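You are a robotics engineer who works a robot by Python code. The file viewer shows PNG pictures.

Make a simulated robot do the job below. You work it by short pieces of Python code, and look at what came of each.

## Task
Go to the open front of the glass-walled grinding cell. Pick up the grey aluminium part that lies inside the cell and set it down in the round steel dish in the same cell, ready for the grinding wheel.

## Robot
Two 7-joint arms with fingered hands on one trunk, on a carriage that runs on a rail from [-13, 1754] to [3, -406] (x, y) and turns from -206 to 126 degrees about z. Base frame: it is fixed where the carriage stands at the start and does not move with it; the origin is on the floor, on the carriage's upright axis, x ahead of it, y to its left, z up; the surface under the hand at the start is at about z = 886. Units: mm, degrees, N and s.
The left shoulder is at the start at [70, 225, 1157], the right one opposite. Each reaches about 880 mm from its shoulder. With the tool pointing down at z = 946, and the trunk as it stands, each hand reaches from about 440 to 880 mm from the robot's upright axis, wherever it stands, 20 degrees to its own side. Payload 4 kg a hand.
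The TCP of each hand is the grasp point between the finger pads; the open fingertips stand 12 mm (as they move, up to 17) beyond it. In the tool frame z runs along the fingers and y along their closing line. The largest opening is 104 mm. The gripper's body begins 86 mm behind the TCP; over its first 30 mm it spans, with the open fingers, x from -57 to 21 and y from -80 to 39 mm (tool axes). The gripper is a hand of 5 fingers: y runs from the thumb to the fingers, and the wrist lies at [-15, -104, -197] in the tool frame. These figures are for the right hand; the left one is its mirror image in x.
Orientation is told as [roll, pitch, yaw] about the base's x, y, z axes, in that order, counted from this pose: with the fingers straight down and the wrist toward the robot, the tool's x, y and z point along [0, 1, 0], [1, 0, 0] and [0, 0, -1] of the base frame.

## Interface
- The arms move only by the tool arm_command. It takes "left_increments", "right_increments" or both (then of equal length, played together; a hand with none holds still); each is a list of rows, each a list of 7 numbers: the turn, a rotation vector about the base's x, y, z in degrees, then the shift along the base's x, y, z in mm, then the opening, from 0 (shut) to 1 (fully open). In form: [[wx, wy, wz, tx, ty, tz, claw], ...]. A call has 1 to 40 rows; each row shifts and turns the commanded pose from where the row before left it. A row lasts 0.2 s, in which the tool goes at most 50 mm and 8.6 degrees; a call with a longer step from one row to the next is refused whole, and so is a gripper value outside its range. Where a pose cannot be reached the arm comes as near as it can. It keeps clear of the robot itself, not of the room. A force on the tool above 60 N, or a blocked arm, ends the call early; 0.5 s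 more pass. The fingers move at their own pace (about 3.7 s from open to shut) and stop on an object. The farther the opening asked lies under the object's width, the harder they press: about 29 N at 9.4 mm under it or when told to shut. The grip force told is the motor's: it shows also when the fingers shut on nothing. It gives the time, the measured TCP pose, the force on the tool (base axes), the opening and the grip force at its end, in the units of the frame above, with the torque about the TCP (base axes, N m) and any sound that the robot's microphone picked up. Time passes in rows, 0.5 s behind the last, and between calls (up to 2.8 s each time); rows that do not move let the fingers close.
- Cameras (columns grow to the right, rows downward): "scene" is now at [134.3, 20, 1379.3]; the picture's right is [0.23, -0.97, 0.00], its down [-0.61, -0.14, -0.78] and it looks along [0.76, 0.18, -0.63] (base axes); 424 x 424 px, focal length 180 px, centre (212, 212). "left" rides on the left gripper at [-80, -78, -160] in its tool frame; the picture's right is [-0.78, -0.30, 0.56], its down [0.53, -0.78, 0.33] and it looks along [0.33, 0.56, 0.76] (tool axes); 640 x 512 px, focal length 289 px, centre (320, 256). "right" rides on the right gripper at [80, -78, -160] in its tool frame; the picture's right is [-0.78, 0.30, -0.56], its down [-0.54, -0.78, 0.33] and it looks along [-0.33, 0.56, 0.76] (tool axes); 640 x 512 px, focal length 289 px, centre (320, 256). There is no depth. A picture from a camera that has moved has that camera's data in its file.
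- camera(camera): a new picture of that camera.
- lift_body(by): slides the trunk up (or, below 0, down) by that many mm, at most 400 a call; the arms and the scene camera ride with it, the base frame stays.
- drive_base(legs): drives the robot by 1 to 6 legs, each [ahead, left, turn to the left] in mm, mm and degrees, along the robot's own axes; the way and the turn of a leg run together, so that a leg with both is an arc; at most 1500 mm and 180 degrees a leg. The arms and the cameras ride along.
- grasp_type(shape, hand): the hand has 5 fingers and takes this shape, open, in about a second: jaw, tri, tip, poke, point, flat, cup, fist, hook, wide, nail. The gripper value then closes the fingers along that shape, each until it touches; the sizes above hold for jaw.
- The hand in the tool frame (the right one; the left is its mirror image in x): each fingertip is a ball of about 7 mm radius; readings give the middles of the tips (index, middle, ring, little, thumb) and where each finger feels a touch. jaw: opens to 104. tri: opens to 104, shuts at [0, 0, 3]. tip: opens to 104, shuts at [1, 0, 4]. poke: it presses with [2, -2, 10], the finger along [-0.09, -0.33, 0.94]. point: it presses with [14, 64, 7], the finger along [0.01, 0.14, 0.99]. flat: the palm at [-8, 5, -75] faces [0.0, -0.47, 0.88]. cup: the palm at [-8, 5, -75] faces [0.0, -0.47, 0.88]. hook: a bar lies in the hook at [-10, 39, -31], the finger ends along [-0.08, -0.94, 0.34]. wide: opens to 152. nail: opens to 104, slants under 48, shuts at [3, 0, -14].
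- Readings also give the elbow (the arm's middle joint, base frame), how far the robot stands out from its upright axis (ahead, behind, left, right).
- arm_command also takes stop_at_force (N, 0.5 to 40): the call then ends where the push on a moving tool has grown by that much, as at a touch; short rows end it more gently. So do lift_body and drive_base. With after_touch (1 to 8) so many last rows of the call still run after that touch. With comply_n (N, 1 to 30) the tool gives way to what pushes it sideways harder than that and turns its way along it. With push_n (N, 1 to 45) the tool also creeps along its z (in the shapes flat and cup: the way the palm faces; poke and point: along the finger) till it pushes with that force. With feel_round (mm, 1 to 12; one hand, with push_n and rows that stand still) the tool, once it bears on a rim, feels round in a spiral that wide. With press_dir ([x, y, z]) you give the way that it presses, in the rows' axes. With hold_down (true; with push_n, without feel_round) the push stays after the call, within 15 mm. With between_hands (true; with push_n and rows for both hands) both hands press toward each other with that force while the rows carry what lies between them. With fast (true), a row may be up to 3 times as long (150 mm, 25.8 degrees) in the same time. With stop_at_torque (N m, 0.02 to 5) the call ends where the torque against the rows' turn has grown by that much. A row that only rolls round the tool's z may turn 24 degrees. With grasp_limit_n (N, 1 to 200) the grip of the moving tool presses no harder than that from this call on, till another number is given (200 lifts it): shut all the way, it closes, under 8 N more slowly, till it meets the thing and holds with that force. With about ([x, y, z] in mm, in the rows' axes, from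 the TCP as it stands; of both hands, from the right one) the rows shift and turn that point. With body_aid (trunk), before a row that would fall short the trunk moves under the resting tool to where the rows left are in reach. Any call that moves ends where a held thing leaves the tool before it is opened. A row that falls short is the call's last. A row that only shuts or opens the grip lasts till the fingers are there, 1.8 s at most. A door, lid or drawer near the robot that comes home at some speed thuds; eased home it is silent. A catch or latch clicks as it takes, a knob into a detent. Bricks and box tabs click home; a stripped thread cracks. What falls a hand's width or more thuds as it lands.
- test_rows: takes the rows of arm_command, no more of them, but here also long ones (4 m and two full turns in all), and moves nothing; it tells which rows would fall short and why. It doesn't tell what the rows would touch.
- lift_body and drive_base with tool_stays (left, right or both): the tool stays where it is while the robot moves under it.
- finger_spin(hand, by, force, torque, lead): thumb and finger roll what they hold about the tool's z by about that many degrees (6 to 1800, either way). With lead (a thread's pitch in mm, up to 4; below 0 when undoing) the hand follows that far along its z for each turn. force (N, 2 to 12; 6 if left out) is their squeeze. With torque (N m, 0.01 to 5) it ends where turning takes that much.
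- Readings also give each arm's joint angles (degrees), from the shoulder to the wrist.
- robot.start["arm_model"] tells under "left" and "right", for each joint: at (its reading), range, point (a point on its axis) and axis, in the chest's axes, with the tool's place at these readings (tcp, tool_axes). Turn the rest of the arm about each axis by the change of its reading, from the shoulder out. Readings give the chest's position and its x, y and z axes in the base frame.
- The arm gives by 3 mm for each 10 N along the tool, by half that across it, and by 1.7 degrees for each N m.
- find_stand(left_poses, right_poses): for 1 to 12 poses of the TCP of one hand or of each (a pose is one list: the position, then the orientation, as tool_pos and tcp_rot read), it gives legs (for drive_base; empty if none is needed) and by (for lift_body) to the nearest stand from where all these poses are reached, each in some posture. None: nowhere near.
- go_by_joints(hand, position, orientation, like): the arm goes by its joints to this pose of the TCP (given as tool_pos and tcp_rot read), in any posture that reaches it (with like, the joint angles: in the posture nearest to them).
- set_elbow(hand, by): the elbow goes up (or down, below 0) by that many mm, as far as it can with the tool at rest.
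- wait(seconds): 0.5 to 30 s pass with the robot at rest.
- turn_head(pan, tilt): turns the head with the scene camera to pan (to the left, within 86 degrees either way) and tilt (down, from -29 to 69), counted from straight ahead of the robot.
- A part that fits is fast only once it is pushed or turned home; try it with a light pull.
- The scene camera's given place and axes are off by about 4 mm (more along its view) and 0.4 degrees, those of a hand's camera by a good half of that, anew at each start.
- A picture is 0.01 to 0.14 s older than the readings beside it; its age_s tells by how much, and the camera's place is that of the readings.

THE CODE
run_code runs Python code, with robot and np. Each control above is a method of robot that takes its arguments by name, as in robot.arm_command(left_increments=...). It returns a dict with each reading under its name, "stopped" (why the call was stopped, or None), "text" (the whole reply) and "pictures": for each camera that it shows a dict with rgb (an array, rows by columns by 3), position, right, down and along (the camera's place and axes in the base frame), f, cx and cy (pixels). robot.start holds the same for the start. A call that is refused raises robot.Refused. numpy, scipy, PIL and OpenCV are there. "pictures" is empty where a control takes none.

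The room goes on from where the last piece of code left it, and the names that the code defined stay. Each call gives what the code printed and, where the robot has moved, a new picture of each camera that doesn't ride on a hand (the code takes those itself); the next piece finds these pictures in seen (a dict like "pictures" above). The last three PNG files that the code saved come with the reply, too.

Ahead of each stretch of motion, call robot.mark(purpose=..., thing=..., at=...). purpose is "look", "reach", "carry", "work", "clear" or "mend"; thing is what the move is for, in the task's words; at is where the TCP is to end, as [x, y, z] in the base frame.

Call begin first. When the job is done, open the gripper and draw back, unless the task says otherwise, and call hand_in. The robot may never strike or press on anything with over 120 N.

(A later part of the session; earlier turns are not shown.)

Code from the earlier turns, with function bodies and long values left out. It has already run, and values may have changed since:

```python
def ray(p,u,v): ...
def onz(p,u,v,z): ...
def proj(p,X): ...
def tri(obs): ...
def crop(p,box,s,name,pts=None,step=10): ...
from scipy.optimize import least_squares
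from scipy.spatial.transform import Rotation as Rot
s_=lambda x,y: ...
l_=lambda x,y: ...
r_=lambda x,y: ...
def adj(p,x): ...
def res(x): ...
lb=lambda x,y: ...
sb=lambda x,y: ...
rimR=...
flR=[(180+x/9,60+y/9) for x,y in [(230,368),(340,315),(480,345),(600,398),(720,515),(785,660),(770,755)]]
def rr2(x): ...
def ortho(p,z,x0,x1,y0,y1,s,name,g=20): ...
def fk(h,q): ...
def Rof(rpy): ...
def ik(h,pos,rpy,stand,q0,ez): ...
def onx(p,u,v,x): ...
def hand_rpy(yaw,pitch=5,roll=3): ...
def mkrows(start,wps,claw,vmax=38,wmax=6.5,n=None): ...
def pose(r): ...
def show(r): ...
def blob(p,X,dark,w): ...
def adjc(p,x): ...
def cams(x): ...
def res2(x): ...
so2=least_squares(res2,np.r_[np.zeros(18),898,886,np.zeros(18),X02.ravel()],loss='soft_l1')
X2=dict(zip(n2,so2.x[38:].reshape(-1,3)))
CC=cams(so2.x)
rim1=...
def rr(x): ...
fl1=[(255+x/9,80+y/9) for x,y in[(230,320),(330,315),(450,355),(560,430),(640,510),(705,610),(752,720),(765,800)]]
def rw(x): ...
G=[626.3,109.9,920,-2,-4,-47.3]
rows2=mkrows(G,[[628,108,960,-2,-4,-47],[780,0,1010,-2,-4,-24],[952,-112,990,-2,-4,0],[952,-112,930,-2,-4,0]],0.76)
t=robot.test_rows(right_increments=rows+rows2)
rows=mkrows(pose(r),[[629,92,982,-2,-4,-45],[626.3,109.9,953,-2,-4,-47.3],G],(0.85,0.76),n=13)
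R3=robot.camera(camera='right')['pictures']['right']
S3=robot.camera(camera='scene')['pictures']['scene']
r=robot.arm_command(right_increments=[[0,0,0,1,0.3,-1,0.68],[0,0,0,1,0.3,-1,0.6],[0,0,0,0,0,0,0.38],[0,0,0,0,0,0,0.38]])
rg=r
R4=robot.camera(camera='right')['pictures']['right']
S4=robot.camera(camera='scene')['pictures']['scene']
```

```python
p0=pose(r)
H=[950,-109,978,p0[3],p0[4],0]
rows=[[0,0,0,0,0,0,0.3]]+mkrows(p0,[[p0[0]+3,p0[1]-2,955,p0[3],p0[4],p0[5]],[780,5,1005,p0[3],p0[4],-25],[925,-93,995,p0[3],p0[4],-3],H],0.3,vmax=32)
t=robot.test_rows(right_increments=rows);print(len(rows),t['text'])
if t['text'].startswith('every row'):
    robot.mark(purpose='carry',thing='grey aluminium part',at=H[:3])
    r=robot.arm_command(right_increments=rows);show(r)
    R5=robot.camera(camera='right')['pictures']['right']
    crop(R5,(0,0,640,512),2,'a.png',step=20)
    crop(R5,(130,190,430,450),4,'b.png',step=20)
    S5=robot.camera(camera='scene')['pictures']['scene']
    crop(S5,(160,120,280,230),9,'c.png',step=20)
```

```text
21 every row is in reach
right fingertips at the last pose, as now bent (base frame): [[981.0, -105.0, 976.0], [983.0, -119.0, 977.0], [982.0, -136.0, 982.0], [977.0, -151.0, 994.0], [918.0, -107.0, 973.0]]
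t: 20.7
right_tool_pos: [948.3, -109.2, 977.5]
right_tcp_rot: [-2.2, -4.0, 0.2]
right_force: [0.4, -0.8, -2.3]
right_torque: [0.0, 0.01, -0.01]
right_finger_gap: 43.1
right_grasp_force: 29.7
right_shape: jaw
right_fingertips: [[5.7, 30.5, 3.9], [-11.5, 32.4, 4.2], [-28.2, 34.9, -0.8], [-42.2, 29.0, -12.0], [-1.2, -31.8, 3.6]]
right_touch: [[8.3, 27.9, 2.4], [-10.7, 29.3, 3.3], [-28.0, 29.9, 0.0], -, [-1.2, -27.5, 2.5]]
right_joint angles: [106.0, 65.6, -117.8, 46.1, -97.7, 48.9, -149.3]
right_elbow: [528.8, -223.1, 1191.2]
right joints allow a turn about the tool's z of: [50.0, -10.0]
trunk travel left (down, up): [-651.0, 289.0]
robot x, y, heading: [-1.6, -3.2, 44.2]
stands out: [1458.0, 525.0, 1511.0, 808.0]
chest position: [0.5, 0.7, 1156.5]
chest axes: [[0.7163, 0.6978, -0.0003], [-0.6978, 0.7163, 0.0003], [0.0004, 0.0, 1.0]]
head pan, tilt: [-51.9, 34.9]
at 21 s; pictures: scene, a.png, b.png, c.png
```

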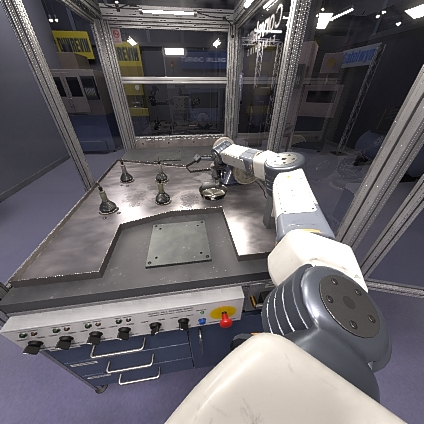

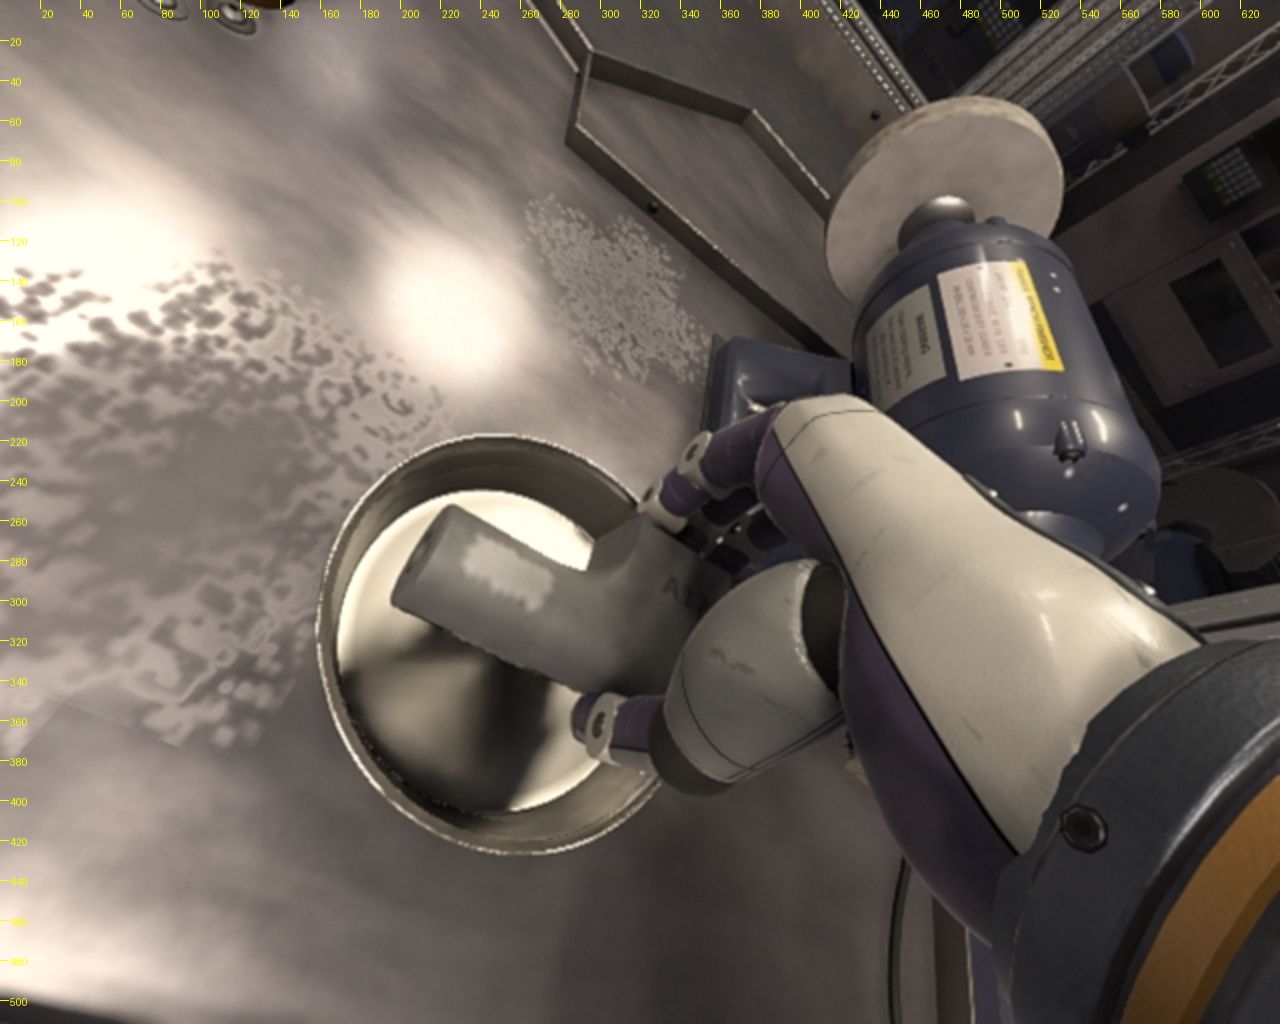

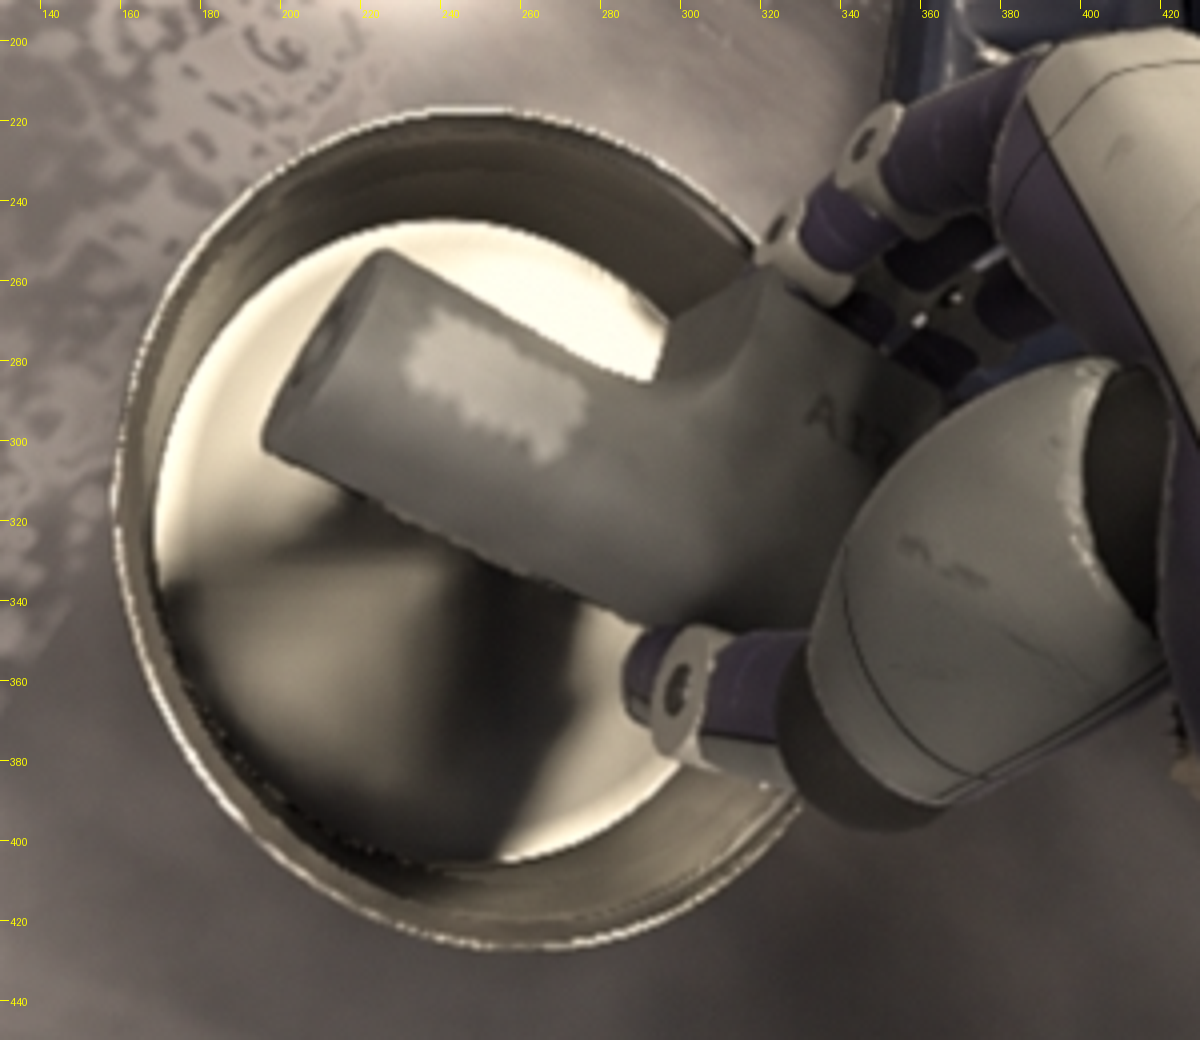

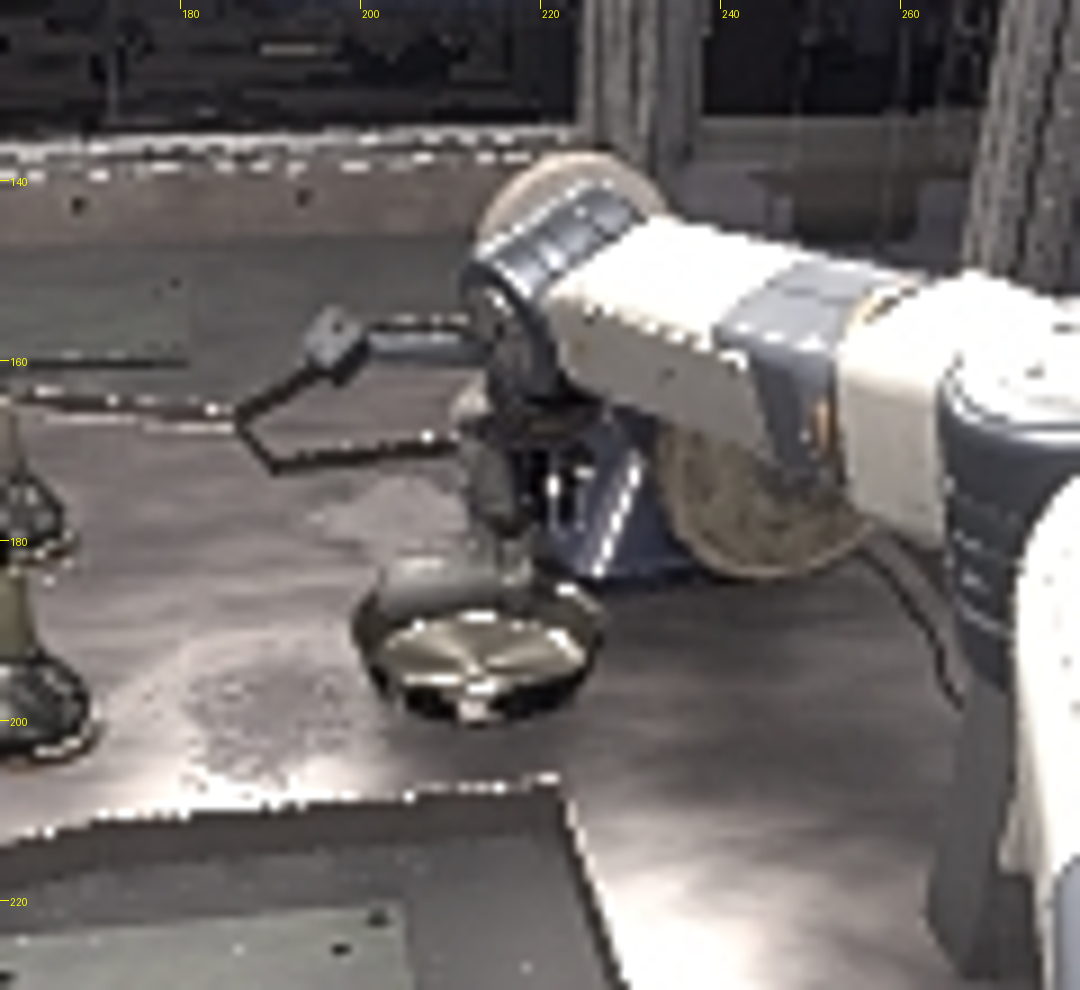

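```python
xr=so2.x[12:18]
R4a,R5a,R3a=adjc(R4,xr),adjc(R5,xr),adjc(R3,xr)
print('check hole',onz(R4a,160+136/4,170+145/4,897.6).round(1),X2['hFL'].round(1))
b5=lambda L_:[(130+x/4,190+y/4) for x,y in L_]
b4=lambda L_:[(160+x/4,170+y/4) for x,y in L_]
rim5=b5([(735,222),(640,152),(480,110),(340,137),(230,203),(150,328),(114,495),(137,660),(205,785),(300,880),(420,935),(530,947),(660,915),(770,838)])
fl5=b5([(660,313),(570,250),(450,220),(330,245),(230,315),(170,420),(156,540),(510,861),(600,835),(675,770)])
CC['5']=R5a
def rr(x):return [np.linalg.norm(onz(CC[c],u,v,x[2])[:2]-x[:2])-x[3] for c,pts in(('R',rimR),('5',rim5),('1',rim1)) for u,v in pts]
s2=least_squares(rr,[945,-90,940,65],loss='soft_l1');print('rim',s2.x.round(1),np.round(s2.fun,1))
def rr(x):return [np.linalg.norm(onz(CC[c],u,v,x[2])[:2]-x[:2])-x[3] for c,pts in(('R',flR),('5',fl5),('1',fl1)) for u,v in pts]
s3=least_squares(rr,[945,-90,910,65],loss='soft_l1');print('floor',s3.x.round(1),np.round(s3.fun,1))
# the part's shift in the grip
f4=b4([(315,350),(420,505),(285,405),(460,435),(700,490),(648,343),(555,395)]);z4=[927,926,927,927,929.5,928,900]
f5=b5([(440,310),(543,463),(405,370),(585,398),(822,415),(768,263),(668,322)])
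Pg=np.array([onz(R4a,u,v,z) for (u,v),z in zip(f4,z4)])
pg,p5=np.array(pose(rg)),np.array(pose(r))
Pt=(Pg-pg[:3])@Rof(pg[3:])
def mv(x,T):return (Rot.from_rotvec(x[3:],degrees=True).apply(T)+x[:3])@Rof(p5[3:]).T+p5[:3]
sp=least_squares(lambda x:np.r_[(proj(R5a,mv(x,Pt))-f5).ravel(),x[:3]/[2,1,2],x[3:]/6],np.zeros(6));print('shift in tool',sp.x.round(1),sp.fun.round(1))
av,bv=np.array([.735,.678,0]),np.array([.678,-.735,0]);O=np.array([587.5,109.2,897.6])
pts={'near round':(0,0,16),'near flat bot':(0,55,1),'near bot':(0,15,0),'spur bot':(40,58,1),'far eq0':(97,0,16),'far eq1':(97,28,16),'far bot':(97,14,2),'mid':(45,27,16)}
for k,(a,b,z) in pts.items():print(k,mv(sp.x,(O+a*av+b*bv+[0,0,z]-pg[:3])@Rof(pg[3:])).round(1))
Rw=Rof(p5[3:])@Rot.from_rotvec(sp.x[3:],degrees=True).as_matrix()@Rof(pg[3:]).T;print('part up',Rw[:,2].round(3))
```

```text
check hole [716.5 155.4 897.6] [716.  155.1 897.6]
rim [952.2 -97.4 938.9  74.4] [ 0.9 -0.6 -1.1 -0.8  0.6  1.  -1.3  0.4  0.2  0.4 -0.8  0.   0.9  2.4
  2.4  1.7  1.   1.6  0.4  0.2  0.6  0.4  0.5  0.2  0.1  0.2  1.  -1.
 -1.2 -1.2 -0.7 -1.4 -1.2  0.9 -0.9 -1.   0.7 -1.7 -0.5 -1.9 -2.1]
floor [953.1 -98.5 909.1  64.7] [ 0.3  1.2 -1.8  0.5 -0.1  0.2 -0.3  0.3 -0.3 -0.  -0.1  0.6  0.3 -0.6
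 -0.8  0.1 -0.5  0.3 -0.9 -0.8 -0.3  0.5 -0.3  0.6  1.4]
shift in tool [-0.6  0.6 -1.2 -1.4  2.2 -4.2] [-1.7  0.3  1.3  0.1  0.4  0.7 -0.2 -2.9  0.4  1.3 -0.6  1.9  0.  -1.1
 -0.3  0.6 -0.6 -0.2  0.4 -0.7]
near round [ 924.4 -142.7  973.1]
near flat bot [ 979.5 -137.7  959.4]
near bot [ 939.7 -140.9  957.5]
spur bot [979.2 -97.6 960.8]
far eq0 [916.4 -46.1 976.4]
far eq1 [944.3 -43.8 977. ]
far bot [930.6 -44.5 962.7]
mid [947.6 -95.7 975.3]
part up [-0.02  -0.035  0.999]
at 21 s; pictures: none, as the robot has not moved
```

```python
rows=[[0,0,0,0.75,-0.65,-5,0.3]]*4+[[0,0,0,0,0,-5,0.3]]*4+[[0,0,0,0,0,-3,0.3]]+[[0,0,0,0,0,-2,0.3]]*6
robot.mark(purpose='carry',thing='grey aluminium part',at=[952,-112,929])
r=robot.arm_command(right_increments=rows,stop_at_force=3.5);show(r);print(r['stopped'])
R6=robot.camera(camera='right')['pictures']['right']
crop(R6,(130,150,460,450),4,'a.png',step=20)
S6=robot.camera(camera='scene')['pictures']['scene']
crop(S6,(160,120,280,230),9,'c.png',step=20)
```

```text
t: 23.7
right_tool_pos: [951.8, -112.9, 933.7]
right_tcp_rot: [-2.2, -4.0, 0.2]
right_force: [-0.4, 0.2, -1.4]
right_torque: [-0.01, -0.02, -0.02]
right_finger_gap: 42.8
right_grasp_force: 29.5
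right_shape: jaw
right_fingertips: [[5.7, 30.5, 3.9], [-11.5, 32.4, 4.2], [-28.6, 34.1, -0.1], [-42.2, 29.0, -12.0], [0.7, -31.9, 2.8]]
right_touch: [[7.8, 28.4, 2.0], [-10.8, 29.4, 3.8], [-27.7, 29.4, 0.1], -, [-0.3, -28.6, 1.8]]
right_joint angles: [99.2, 64.6, -117.2, 43.5, -95.5, 43.6, -148.9]
right_elbow: [530.8, -215.0, 1175.6]
right joints allow a turn about the tool's z of: [50.0, -10.0]
trunk travel left (down, up): [-651.0, 289.0]
robot x, y, heading: [-1.6, -3.2, 44.2]
stands out: [1458.0, 525.0, 1511.0, 812.0]
chest position: [0.4, 0.7, 1156.5]
chest axes: [[0.7163, 0.6978, -0.0002], [-0.6978, 0.7163, 0.0002], [0.0003, 0.0, 1.0]]
head pan, tilt: [-51.9, 34.9]
stopped in row 13 (right hand): the force on the tool changed by as much as was asked; the commanded pose now lies on the row's line, as far along as the tool got
stopped in row 13 (right hand): the force on the tool changed by as much as was asked; the commanded pose now lies on the row's line, as far along as the tool got
at 24 s; pictures: scene, a.png, c.png
```

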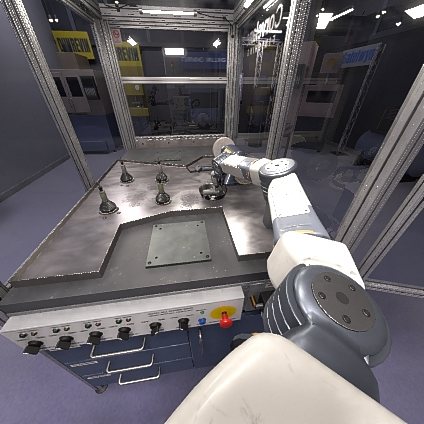

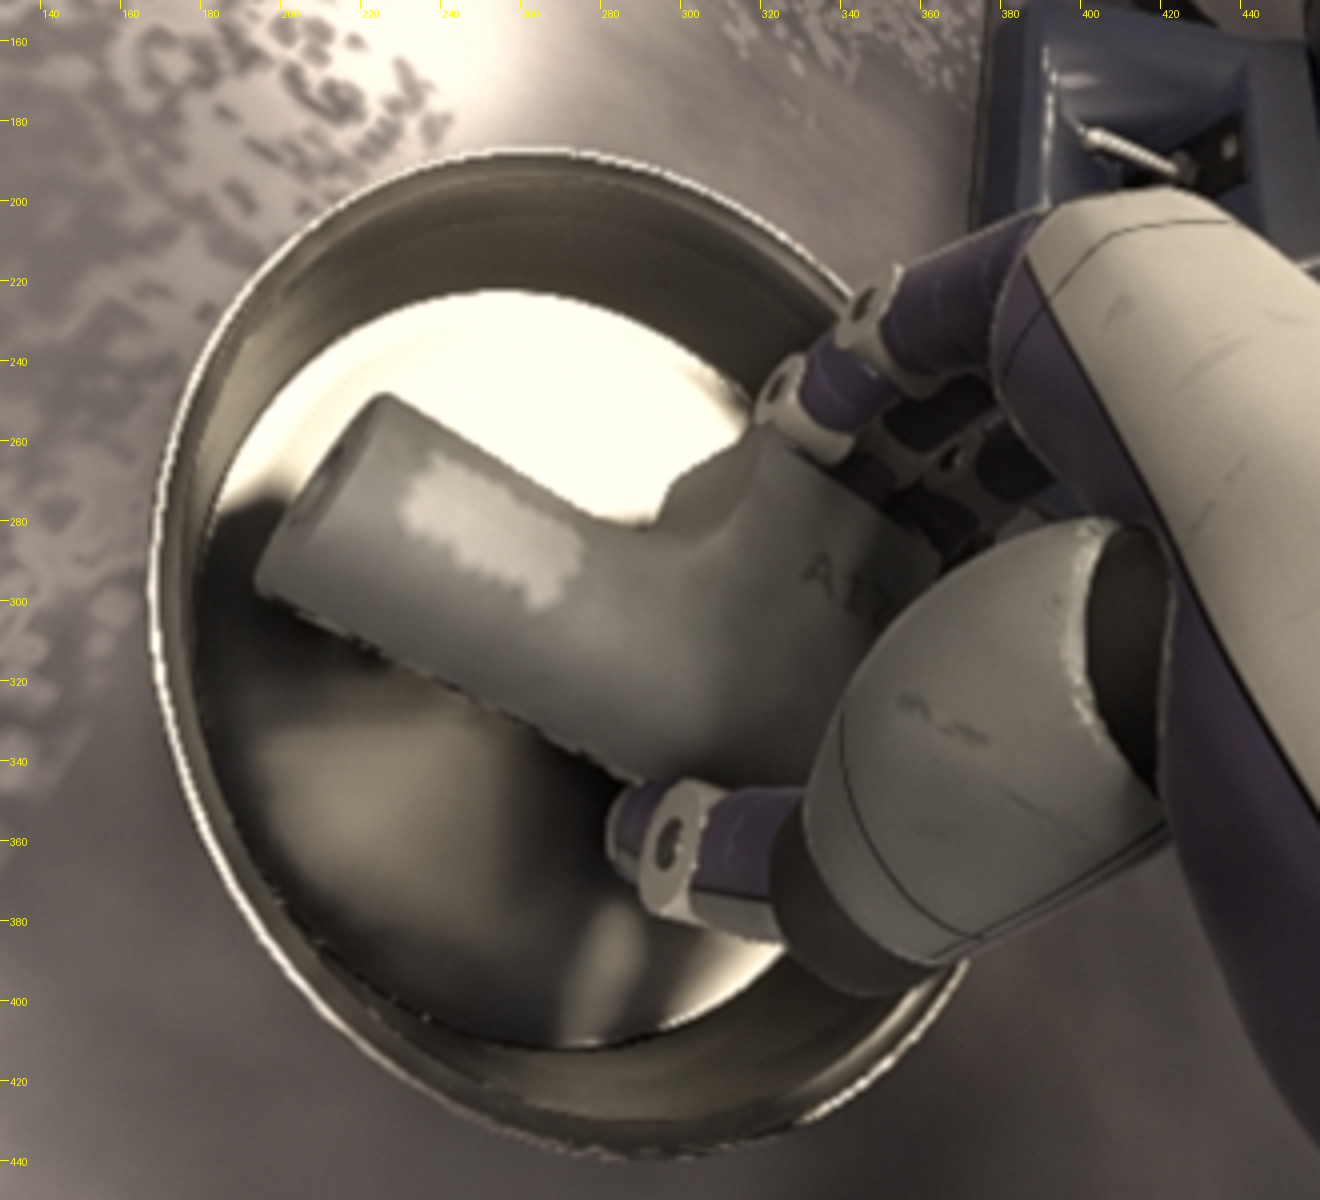

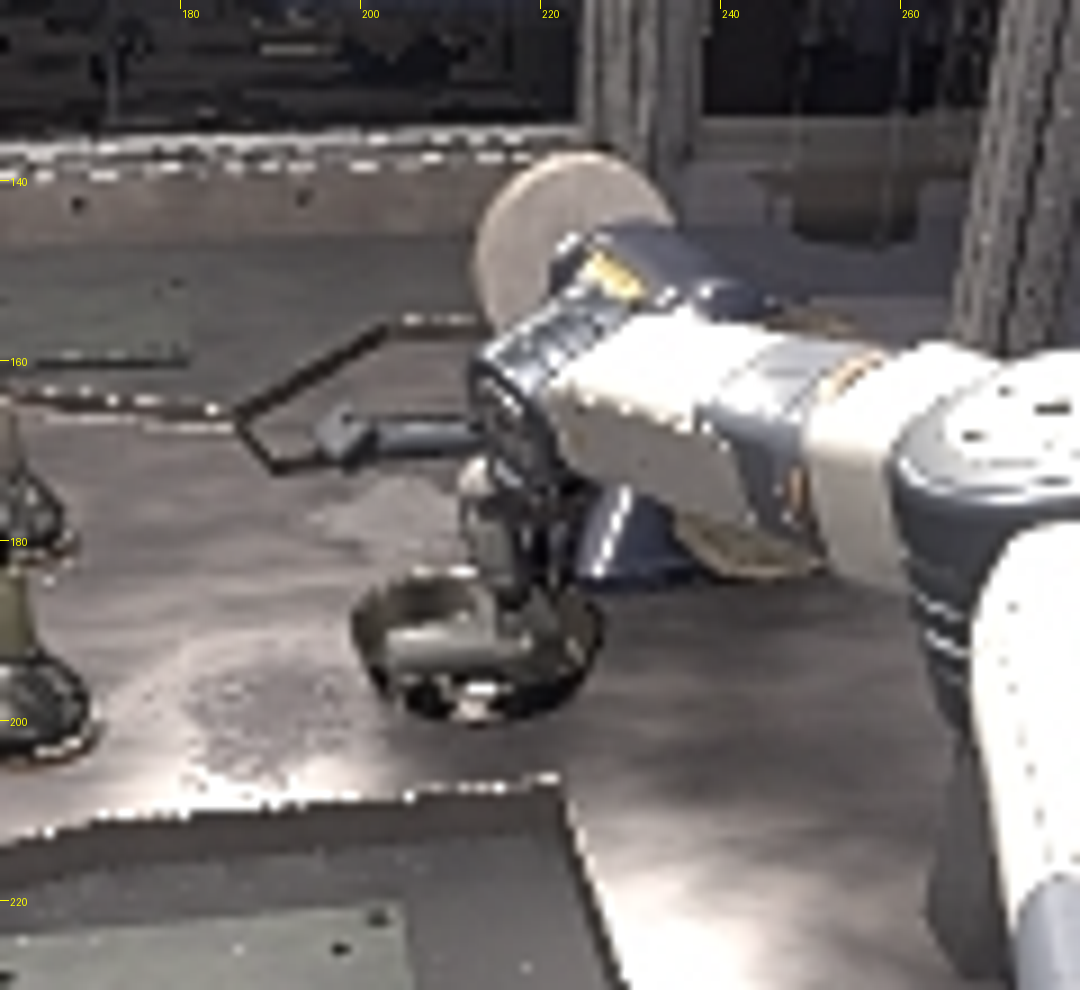

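```python
r=robot.wait(seconds=0.5);show(r)
```

```text
t: 24.2
right_tool_pos: [951.9, -113.0, 933.7]
right_tcp_rot: [-2.2, -4.0, 0.2]
right_force: [0.5, 0.7, -1.3]
right_mean force: [0.22, -0.16, -1.93]
right_torque: [-0.02, 0.03, 0.03]
right_finger_gap: 42.8
right_grasp_force: 28.8
right_shape: jaw
right_fingertips: [[5.7, 30.5, 3.9], [-11.5, 32.4, 4.2], [-28.6, 34.1, -0.1], [-42.2, 29.0, -12.0], [0.7, -31.9, 2.8]]
right_touch: [[7.3, 28.2, 0.9], [-10.6, 29.3, 3.9], [-28.2, 28.6, 0.1], -, [-0.1, -28.3, 2.2]]
right_joint angles: [99.2, 64.6, -117.2, 43.5, -95.6, 43.6, -148.9]
right_elbow: [530.8, -215.0, 1175.6]
trunk travel left (down, up): [-651.0, 289.0]
robot x, y, heading: [-1.6, -3.2, 44.2]
stands out: [1458.0, 525.0, 1511.0, 813.0]
chest position: [0.4, 0.7, 1156.5]
chest axes: [[0.7163, 0.6978, -0.0002], [-0.6978, 0.7163, 0.0002], [0.0003, 0.0, 1.0]]
head pan, tilt: [-51.9, 34.9]
at 24 s; pictures: scene
```

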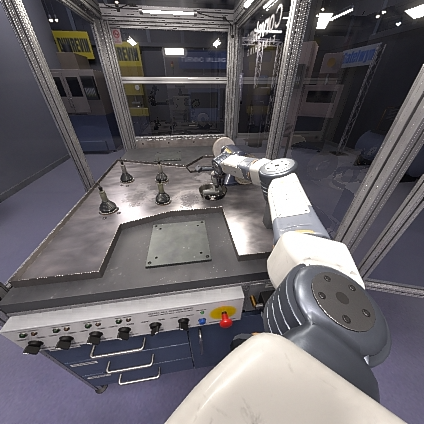

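```python
robot.mark(purpose='carry',thing='grey aluminium part',at=[952,-113,930.5])
r=robot.arm_command(right_increments=[[0,0,0,0,0,-1.6,0.3],[0,0,0,0,0,-1.4,0.3]]);show(r)
R7=robot.camera(camera='right')['pictures']['right']
crop(R7,(130,150,460,450),4,'a.png',step=20)
```

```text
t: 24.8
right_tool_pos: [951.4, -112.9, 933.4]
right_tcp_rot: [-2.2, -4.1, 0.2]
right_force: [1.7, -0.3, 3.4]
right_torque: [-0.03, -0.03, 0.01]
right_finger_gap: 42.8
right_grasp_force: 28.9
right_shape: jaw
right_fingertips: [[5.7, 30.5, 3.9], [-11.5, 32.4, 4.2], [-28.6, 34.1, -0.1], [-42.2, 29.0, -12.0], [0.7, -31.9, 2.8]]
right_touch: [[8.6, 27.4, 2.1], [-10.8, 28.9, 3.6], [-27.4, 29.7, 0.4], -, [-0.2, -27.2, 1.5]]
right_joint angles: [99.1, 64.7, -117.2, 43.7, -95.7, 43.3, -148.7]
right_elbow: [531.2, -211.1, 1170.7]
right joints allow a turn about the tool's z of: [50.0, -10.0]
trunk travel left (down, up): [-651.0, 289.0]
robot x, y, heading: [-1.6, -3.2, 44.1]
stands out: [1458.0, 525.0, 1511.0, 812.0]
chest position: [-1.1, -0.2, 1155.1]
chest axes: [[0.7163, 0.6978, 0.0003], [-0.6978, 0.7163, -0.0002], [-0.0004, 0.0, 1.0]]
head pan, tilt: [-51.9, 34.9]
at 25 s; pictures: scene, a.png
```

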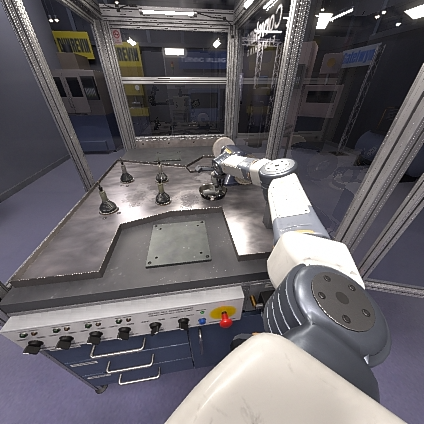

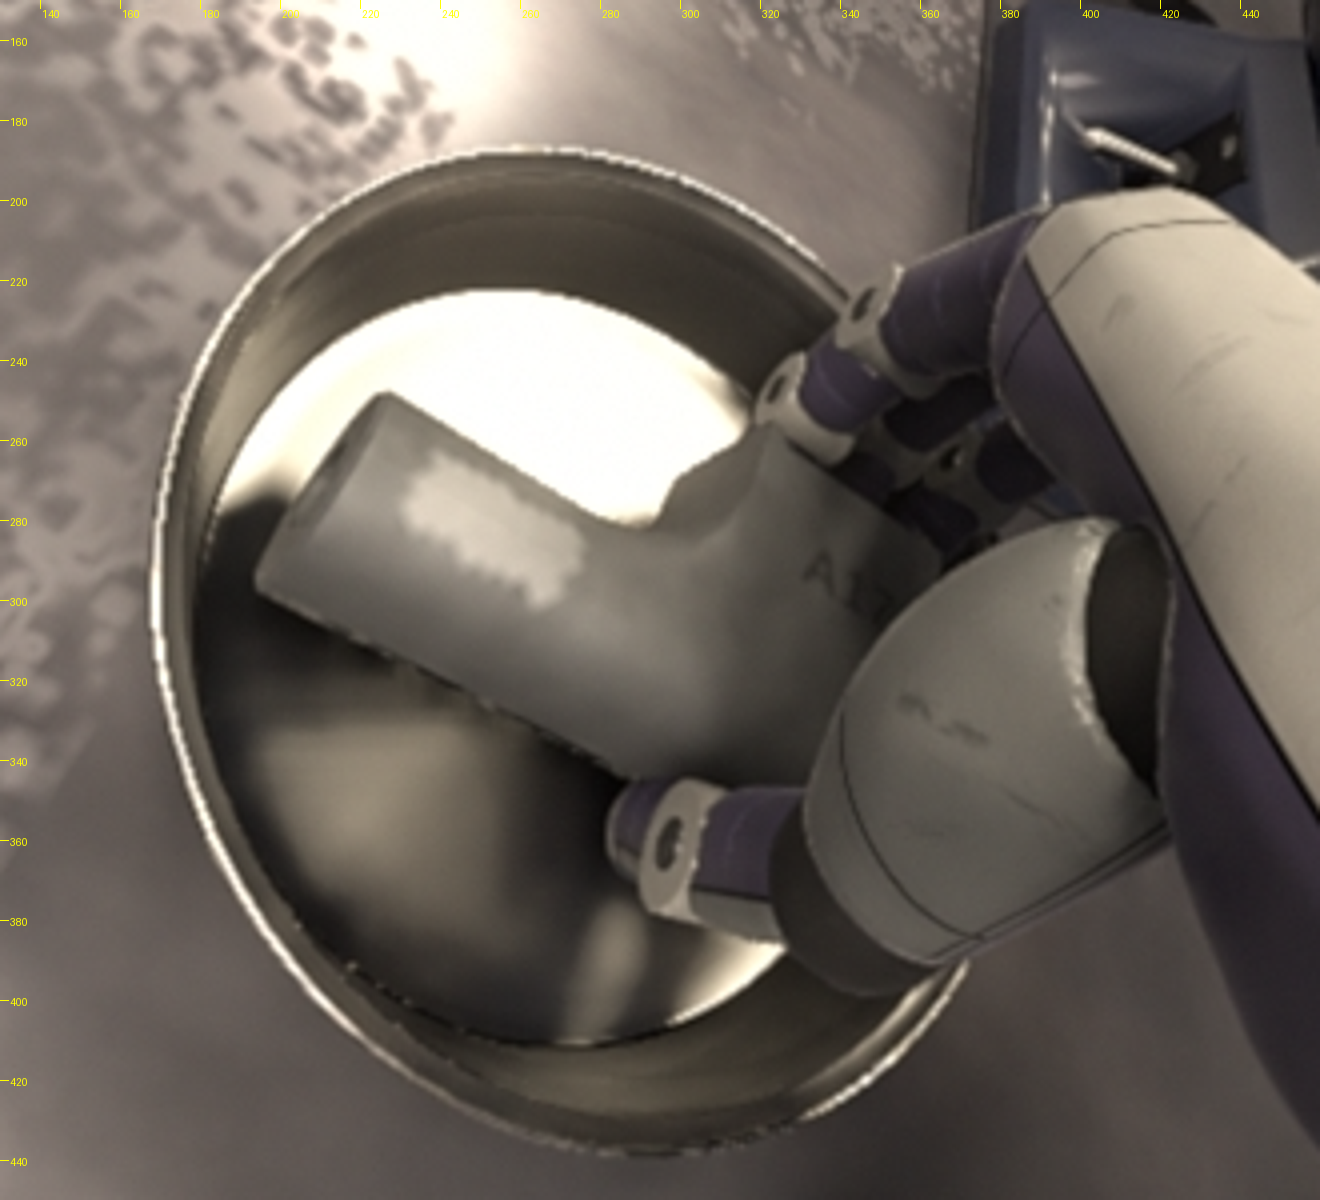

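```python
p0=pose(r)
E=[780,-15,1075,p0[3],p0[4],-12]
mvrows=mkrows(p0,[[p0[0],p0[1],985,p0[3],p0[4],p0[5]],[915,-92,1035,p0[3],p0[4],-3],E],0.66,vmax=32)
z=p0[2]
for row in mvrows:
    z+=row[5]
    if z>990: row[6]=1.0
t=robot.test_rows(right_increments=mvrows);print(len(mvrows),t['text'])
q,e,pts=ik('right',np.array(E[:3]),E[3:],(-1.6,-3.2,44.2),np.array(r['right_joint angles']),1180);print('elbow',pts[3].round())
robot.mark(purpose='clear',thing='grey aluminium part',at=E[:3])
r=robot.arm_command(right_increments=[[0,0,0,0,0,0,0.66]]);show(r)
if r['right_finger_gap']>63 and t['text'].startswith('every row') and pts[3][1]>-310:
    r=robot.arm_command(right_increments=mvrows);show(r)
R8=robot.camera(camera='right')['pictures']['right']
crop(R8,(0,0,640,512),2,'a.png',step=20)
S8=robot.camera(camera='scene')['pictures']['scene']
crop(S8,(80,110,320,300),5,'c.png',step=20)
```

```text
13 every row is in reach
right fingertips at the last pose, as now bent (base frame): [[812.0, -16.0, 1070.0], [811.0, -32.0, 1071.0], [808.0, -48.0, 1075.0], [800.0, -60.0, 1087.0], [750.0, -7.0, 1067.0]]
elbow [ 510. -267. 1181.]
t: 26.9
right_tool_pos: [951.6, -113.2, 933.5]
right_tcp_rot: [-2.2, -4.0, 0.2]
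right_force: [0.4, 0.8, 0.3]
right_mean force: [-0.11, 0.08, -0.63]
right_torque: [-0.01, -0.03, -0.02]
right_finger_gap: 70.1
right_grasp_force: 0.1
right_shape: jaw
right_fingertips: [[5.4, 41.3, 4.2], [-11.5, 41.2, 4.0], [-28.7, 41.9, -0.3], [-42.3, 42.6, -12.9], [0.1, -43.1, 3.3]]
right_joint angles: [99.2, 64.7, -117.2, 43.7, -95.7, 43.5, -148.8]
right_elbow: [531.2, -211.1, 1170.7]
right joints allow a turn about the tool's z of: [50.0, -10.0]
trunk travel left (down, up): [-651.0, 289.0]
robot x, y, heading: [-1.6, -3.2, 44.2]
stands out: [1458.0, 525.0, 1511.0, 814.0]
chest position: [0.8, -1.5, 1156.3]
chest axes: [[0.7163, 0.6978, 0.0], [-0.6978, 0.7163, 0.0002], [0.0001, -0.0001, 1.0]]
head pan, tilt: [-51.9, 34.9]
t: 29.9
right_tool_pos: [779.8, -14.9, 1072.2]
right_tcp_rot: [-1.8, -4.2, -12.1]
right_force: [-0.6, -0.7, -0.5]
right_torque: [-0.01, 0.03, -0.01]
right_finger_gap: 98.2
right_grasp_force: 0.0
right_shape: jaw
right_fingertips: [[6.4, 57.5, 3.3], [-10.9, 58.5, 4.0], [-27.7, 60.7, -0.1], [-43.8, 56.8, -19.4], [0.6, -59.1, 1.8]]
right_joint angles: [126.0, 73.1, -116.6, 93.6, -119.6, 87.4, -107.1]
right_elbow: [502.7, -273.0, 1218.0]
right joints allow a turn about the tool's z of: [100.0, -50.0]
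trunk travel left (down, up): [-651.0, 289.0]
robot x, y, heading: [-1.6, -3.2, 44.2]
stands out: [1458.0, 525.0, 1511.0, 636.0]
chest position: [0.6, -1.4, 1156.0]
chest axes: [[0.7163, 0.6978, 0.0], [-0.6978, 0.7163, 0.0], [0.0, 0.0, 1.0]]
head pan, tilt: [-51.9, 34.9]
at 30 s; pictures: scene, a.png, c.png
```

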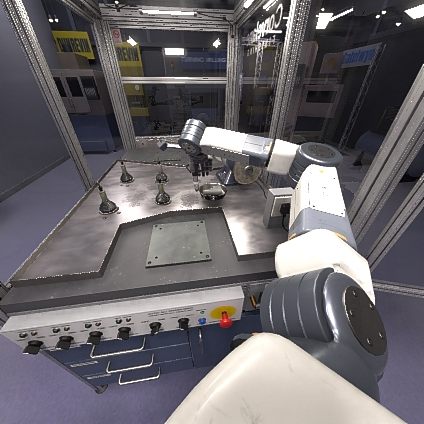

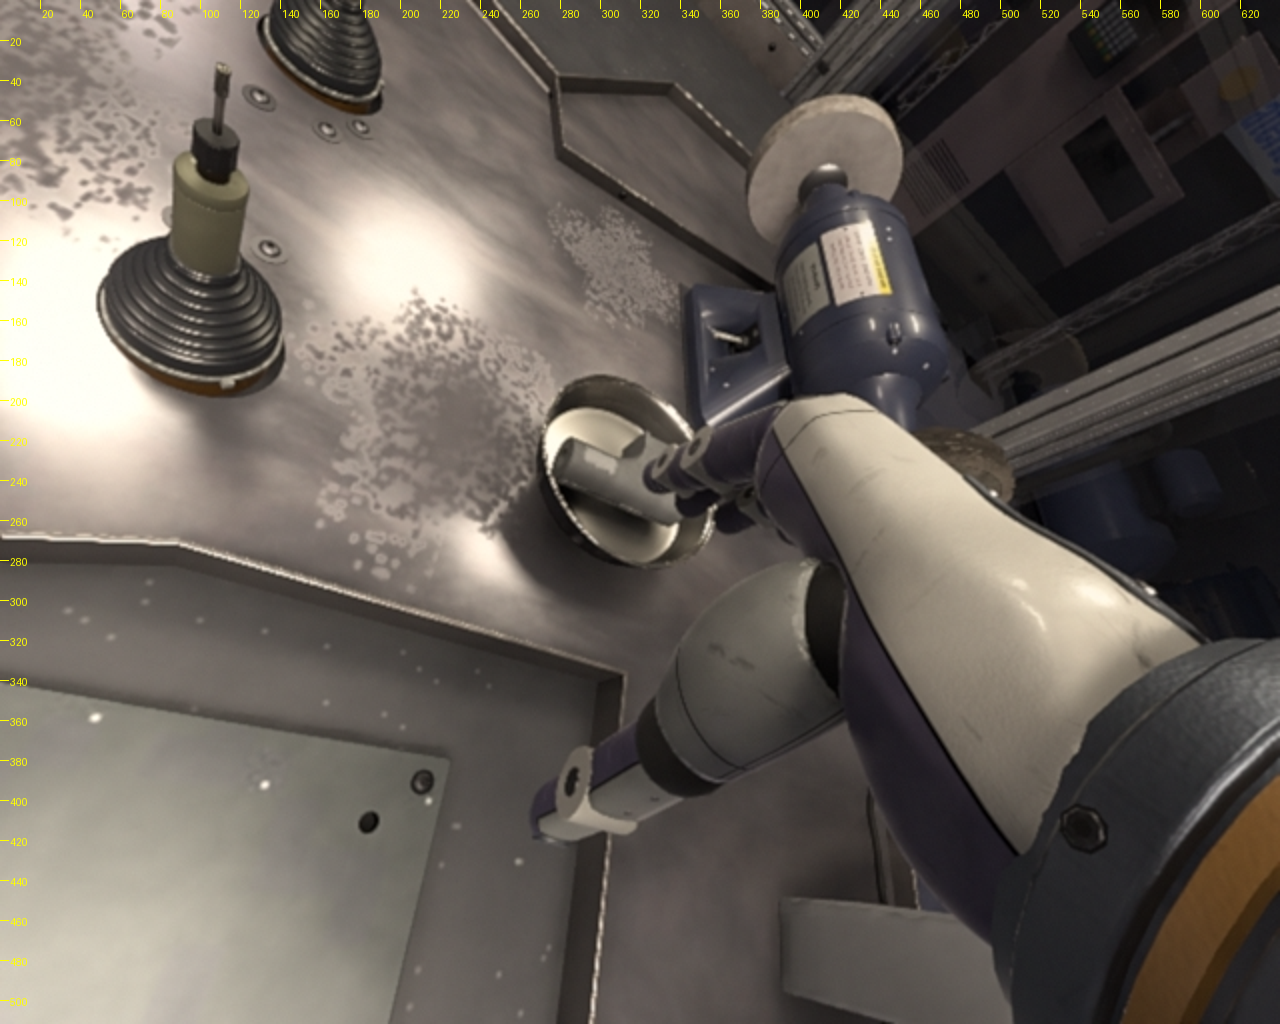

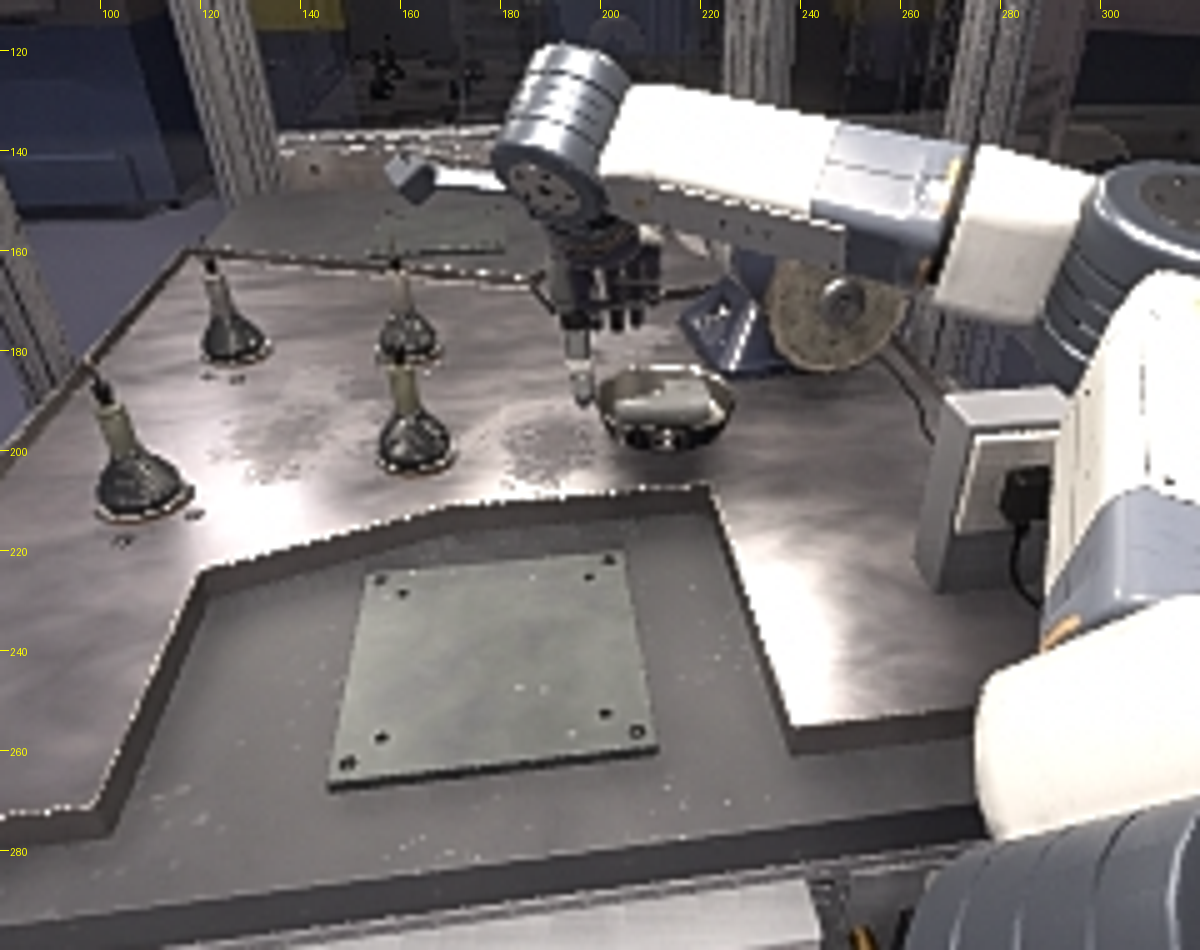

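Request:
hand_in()

```text
Handed in.
```

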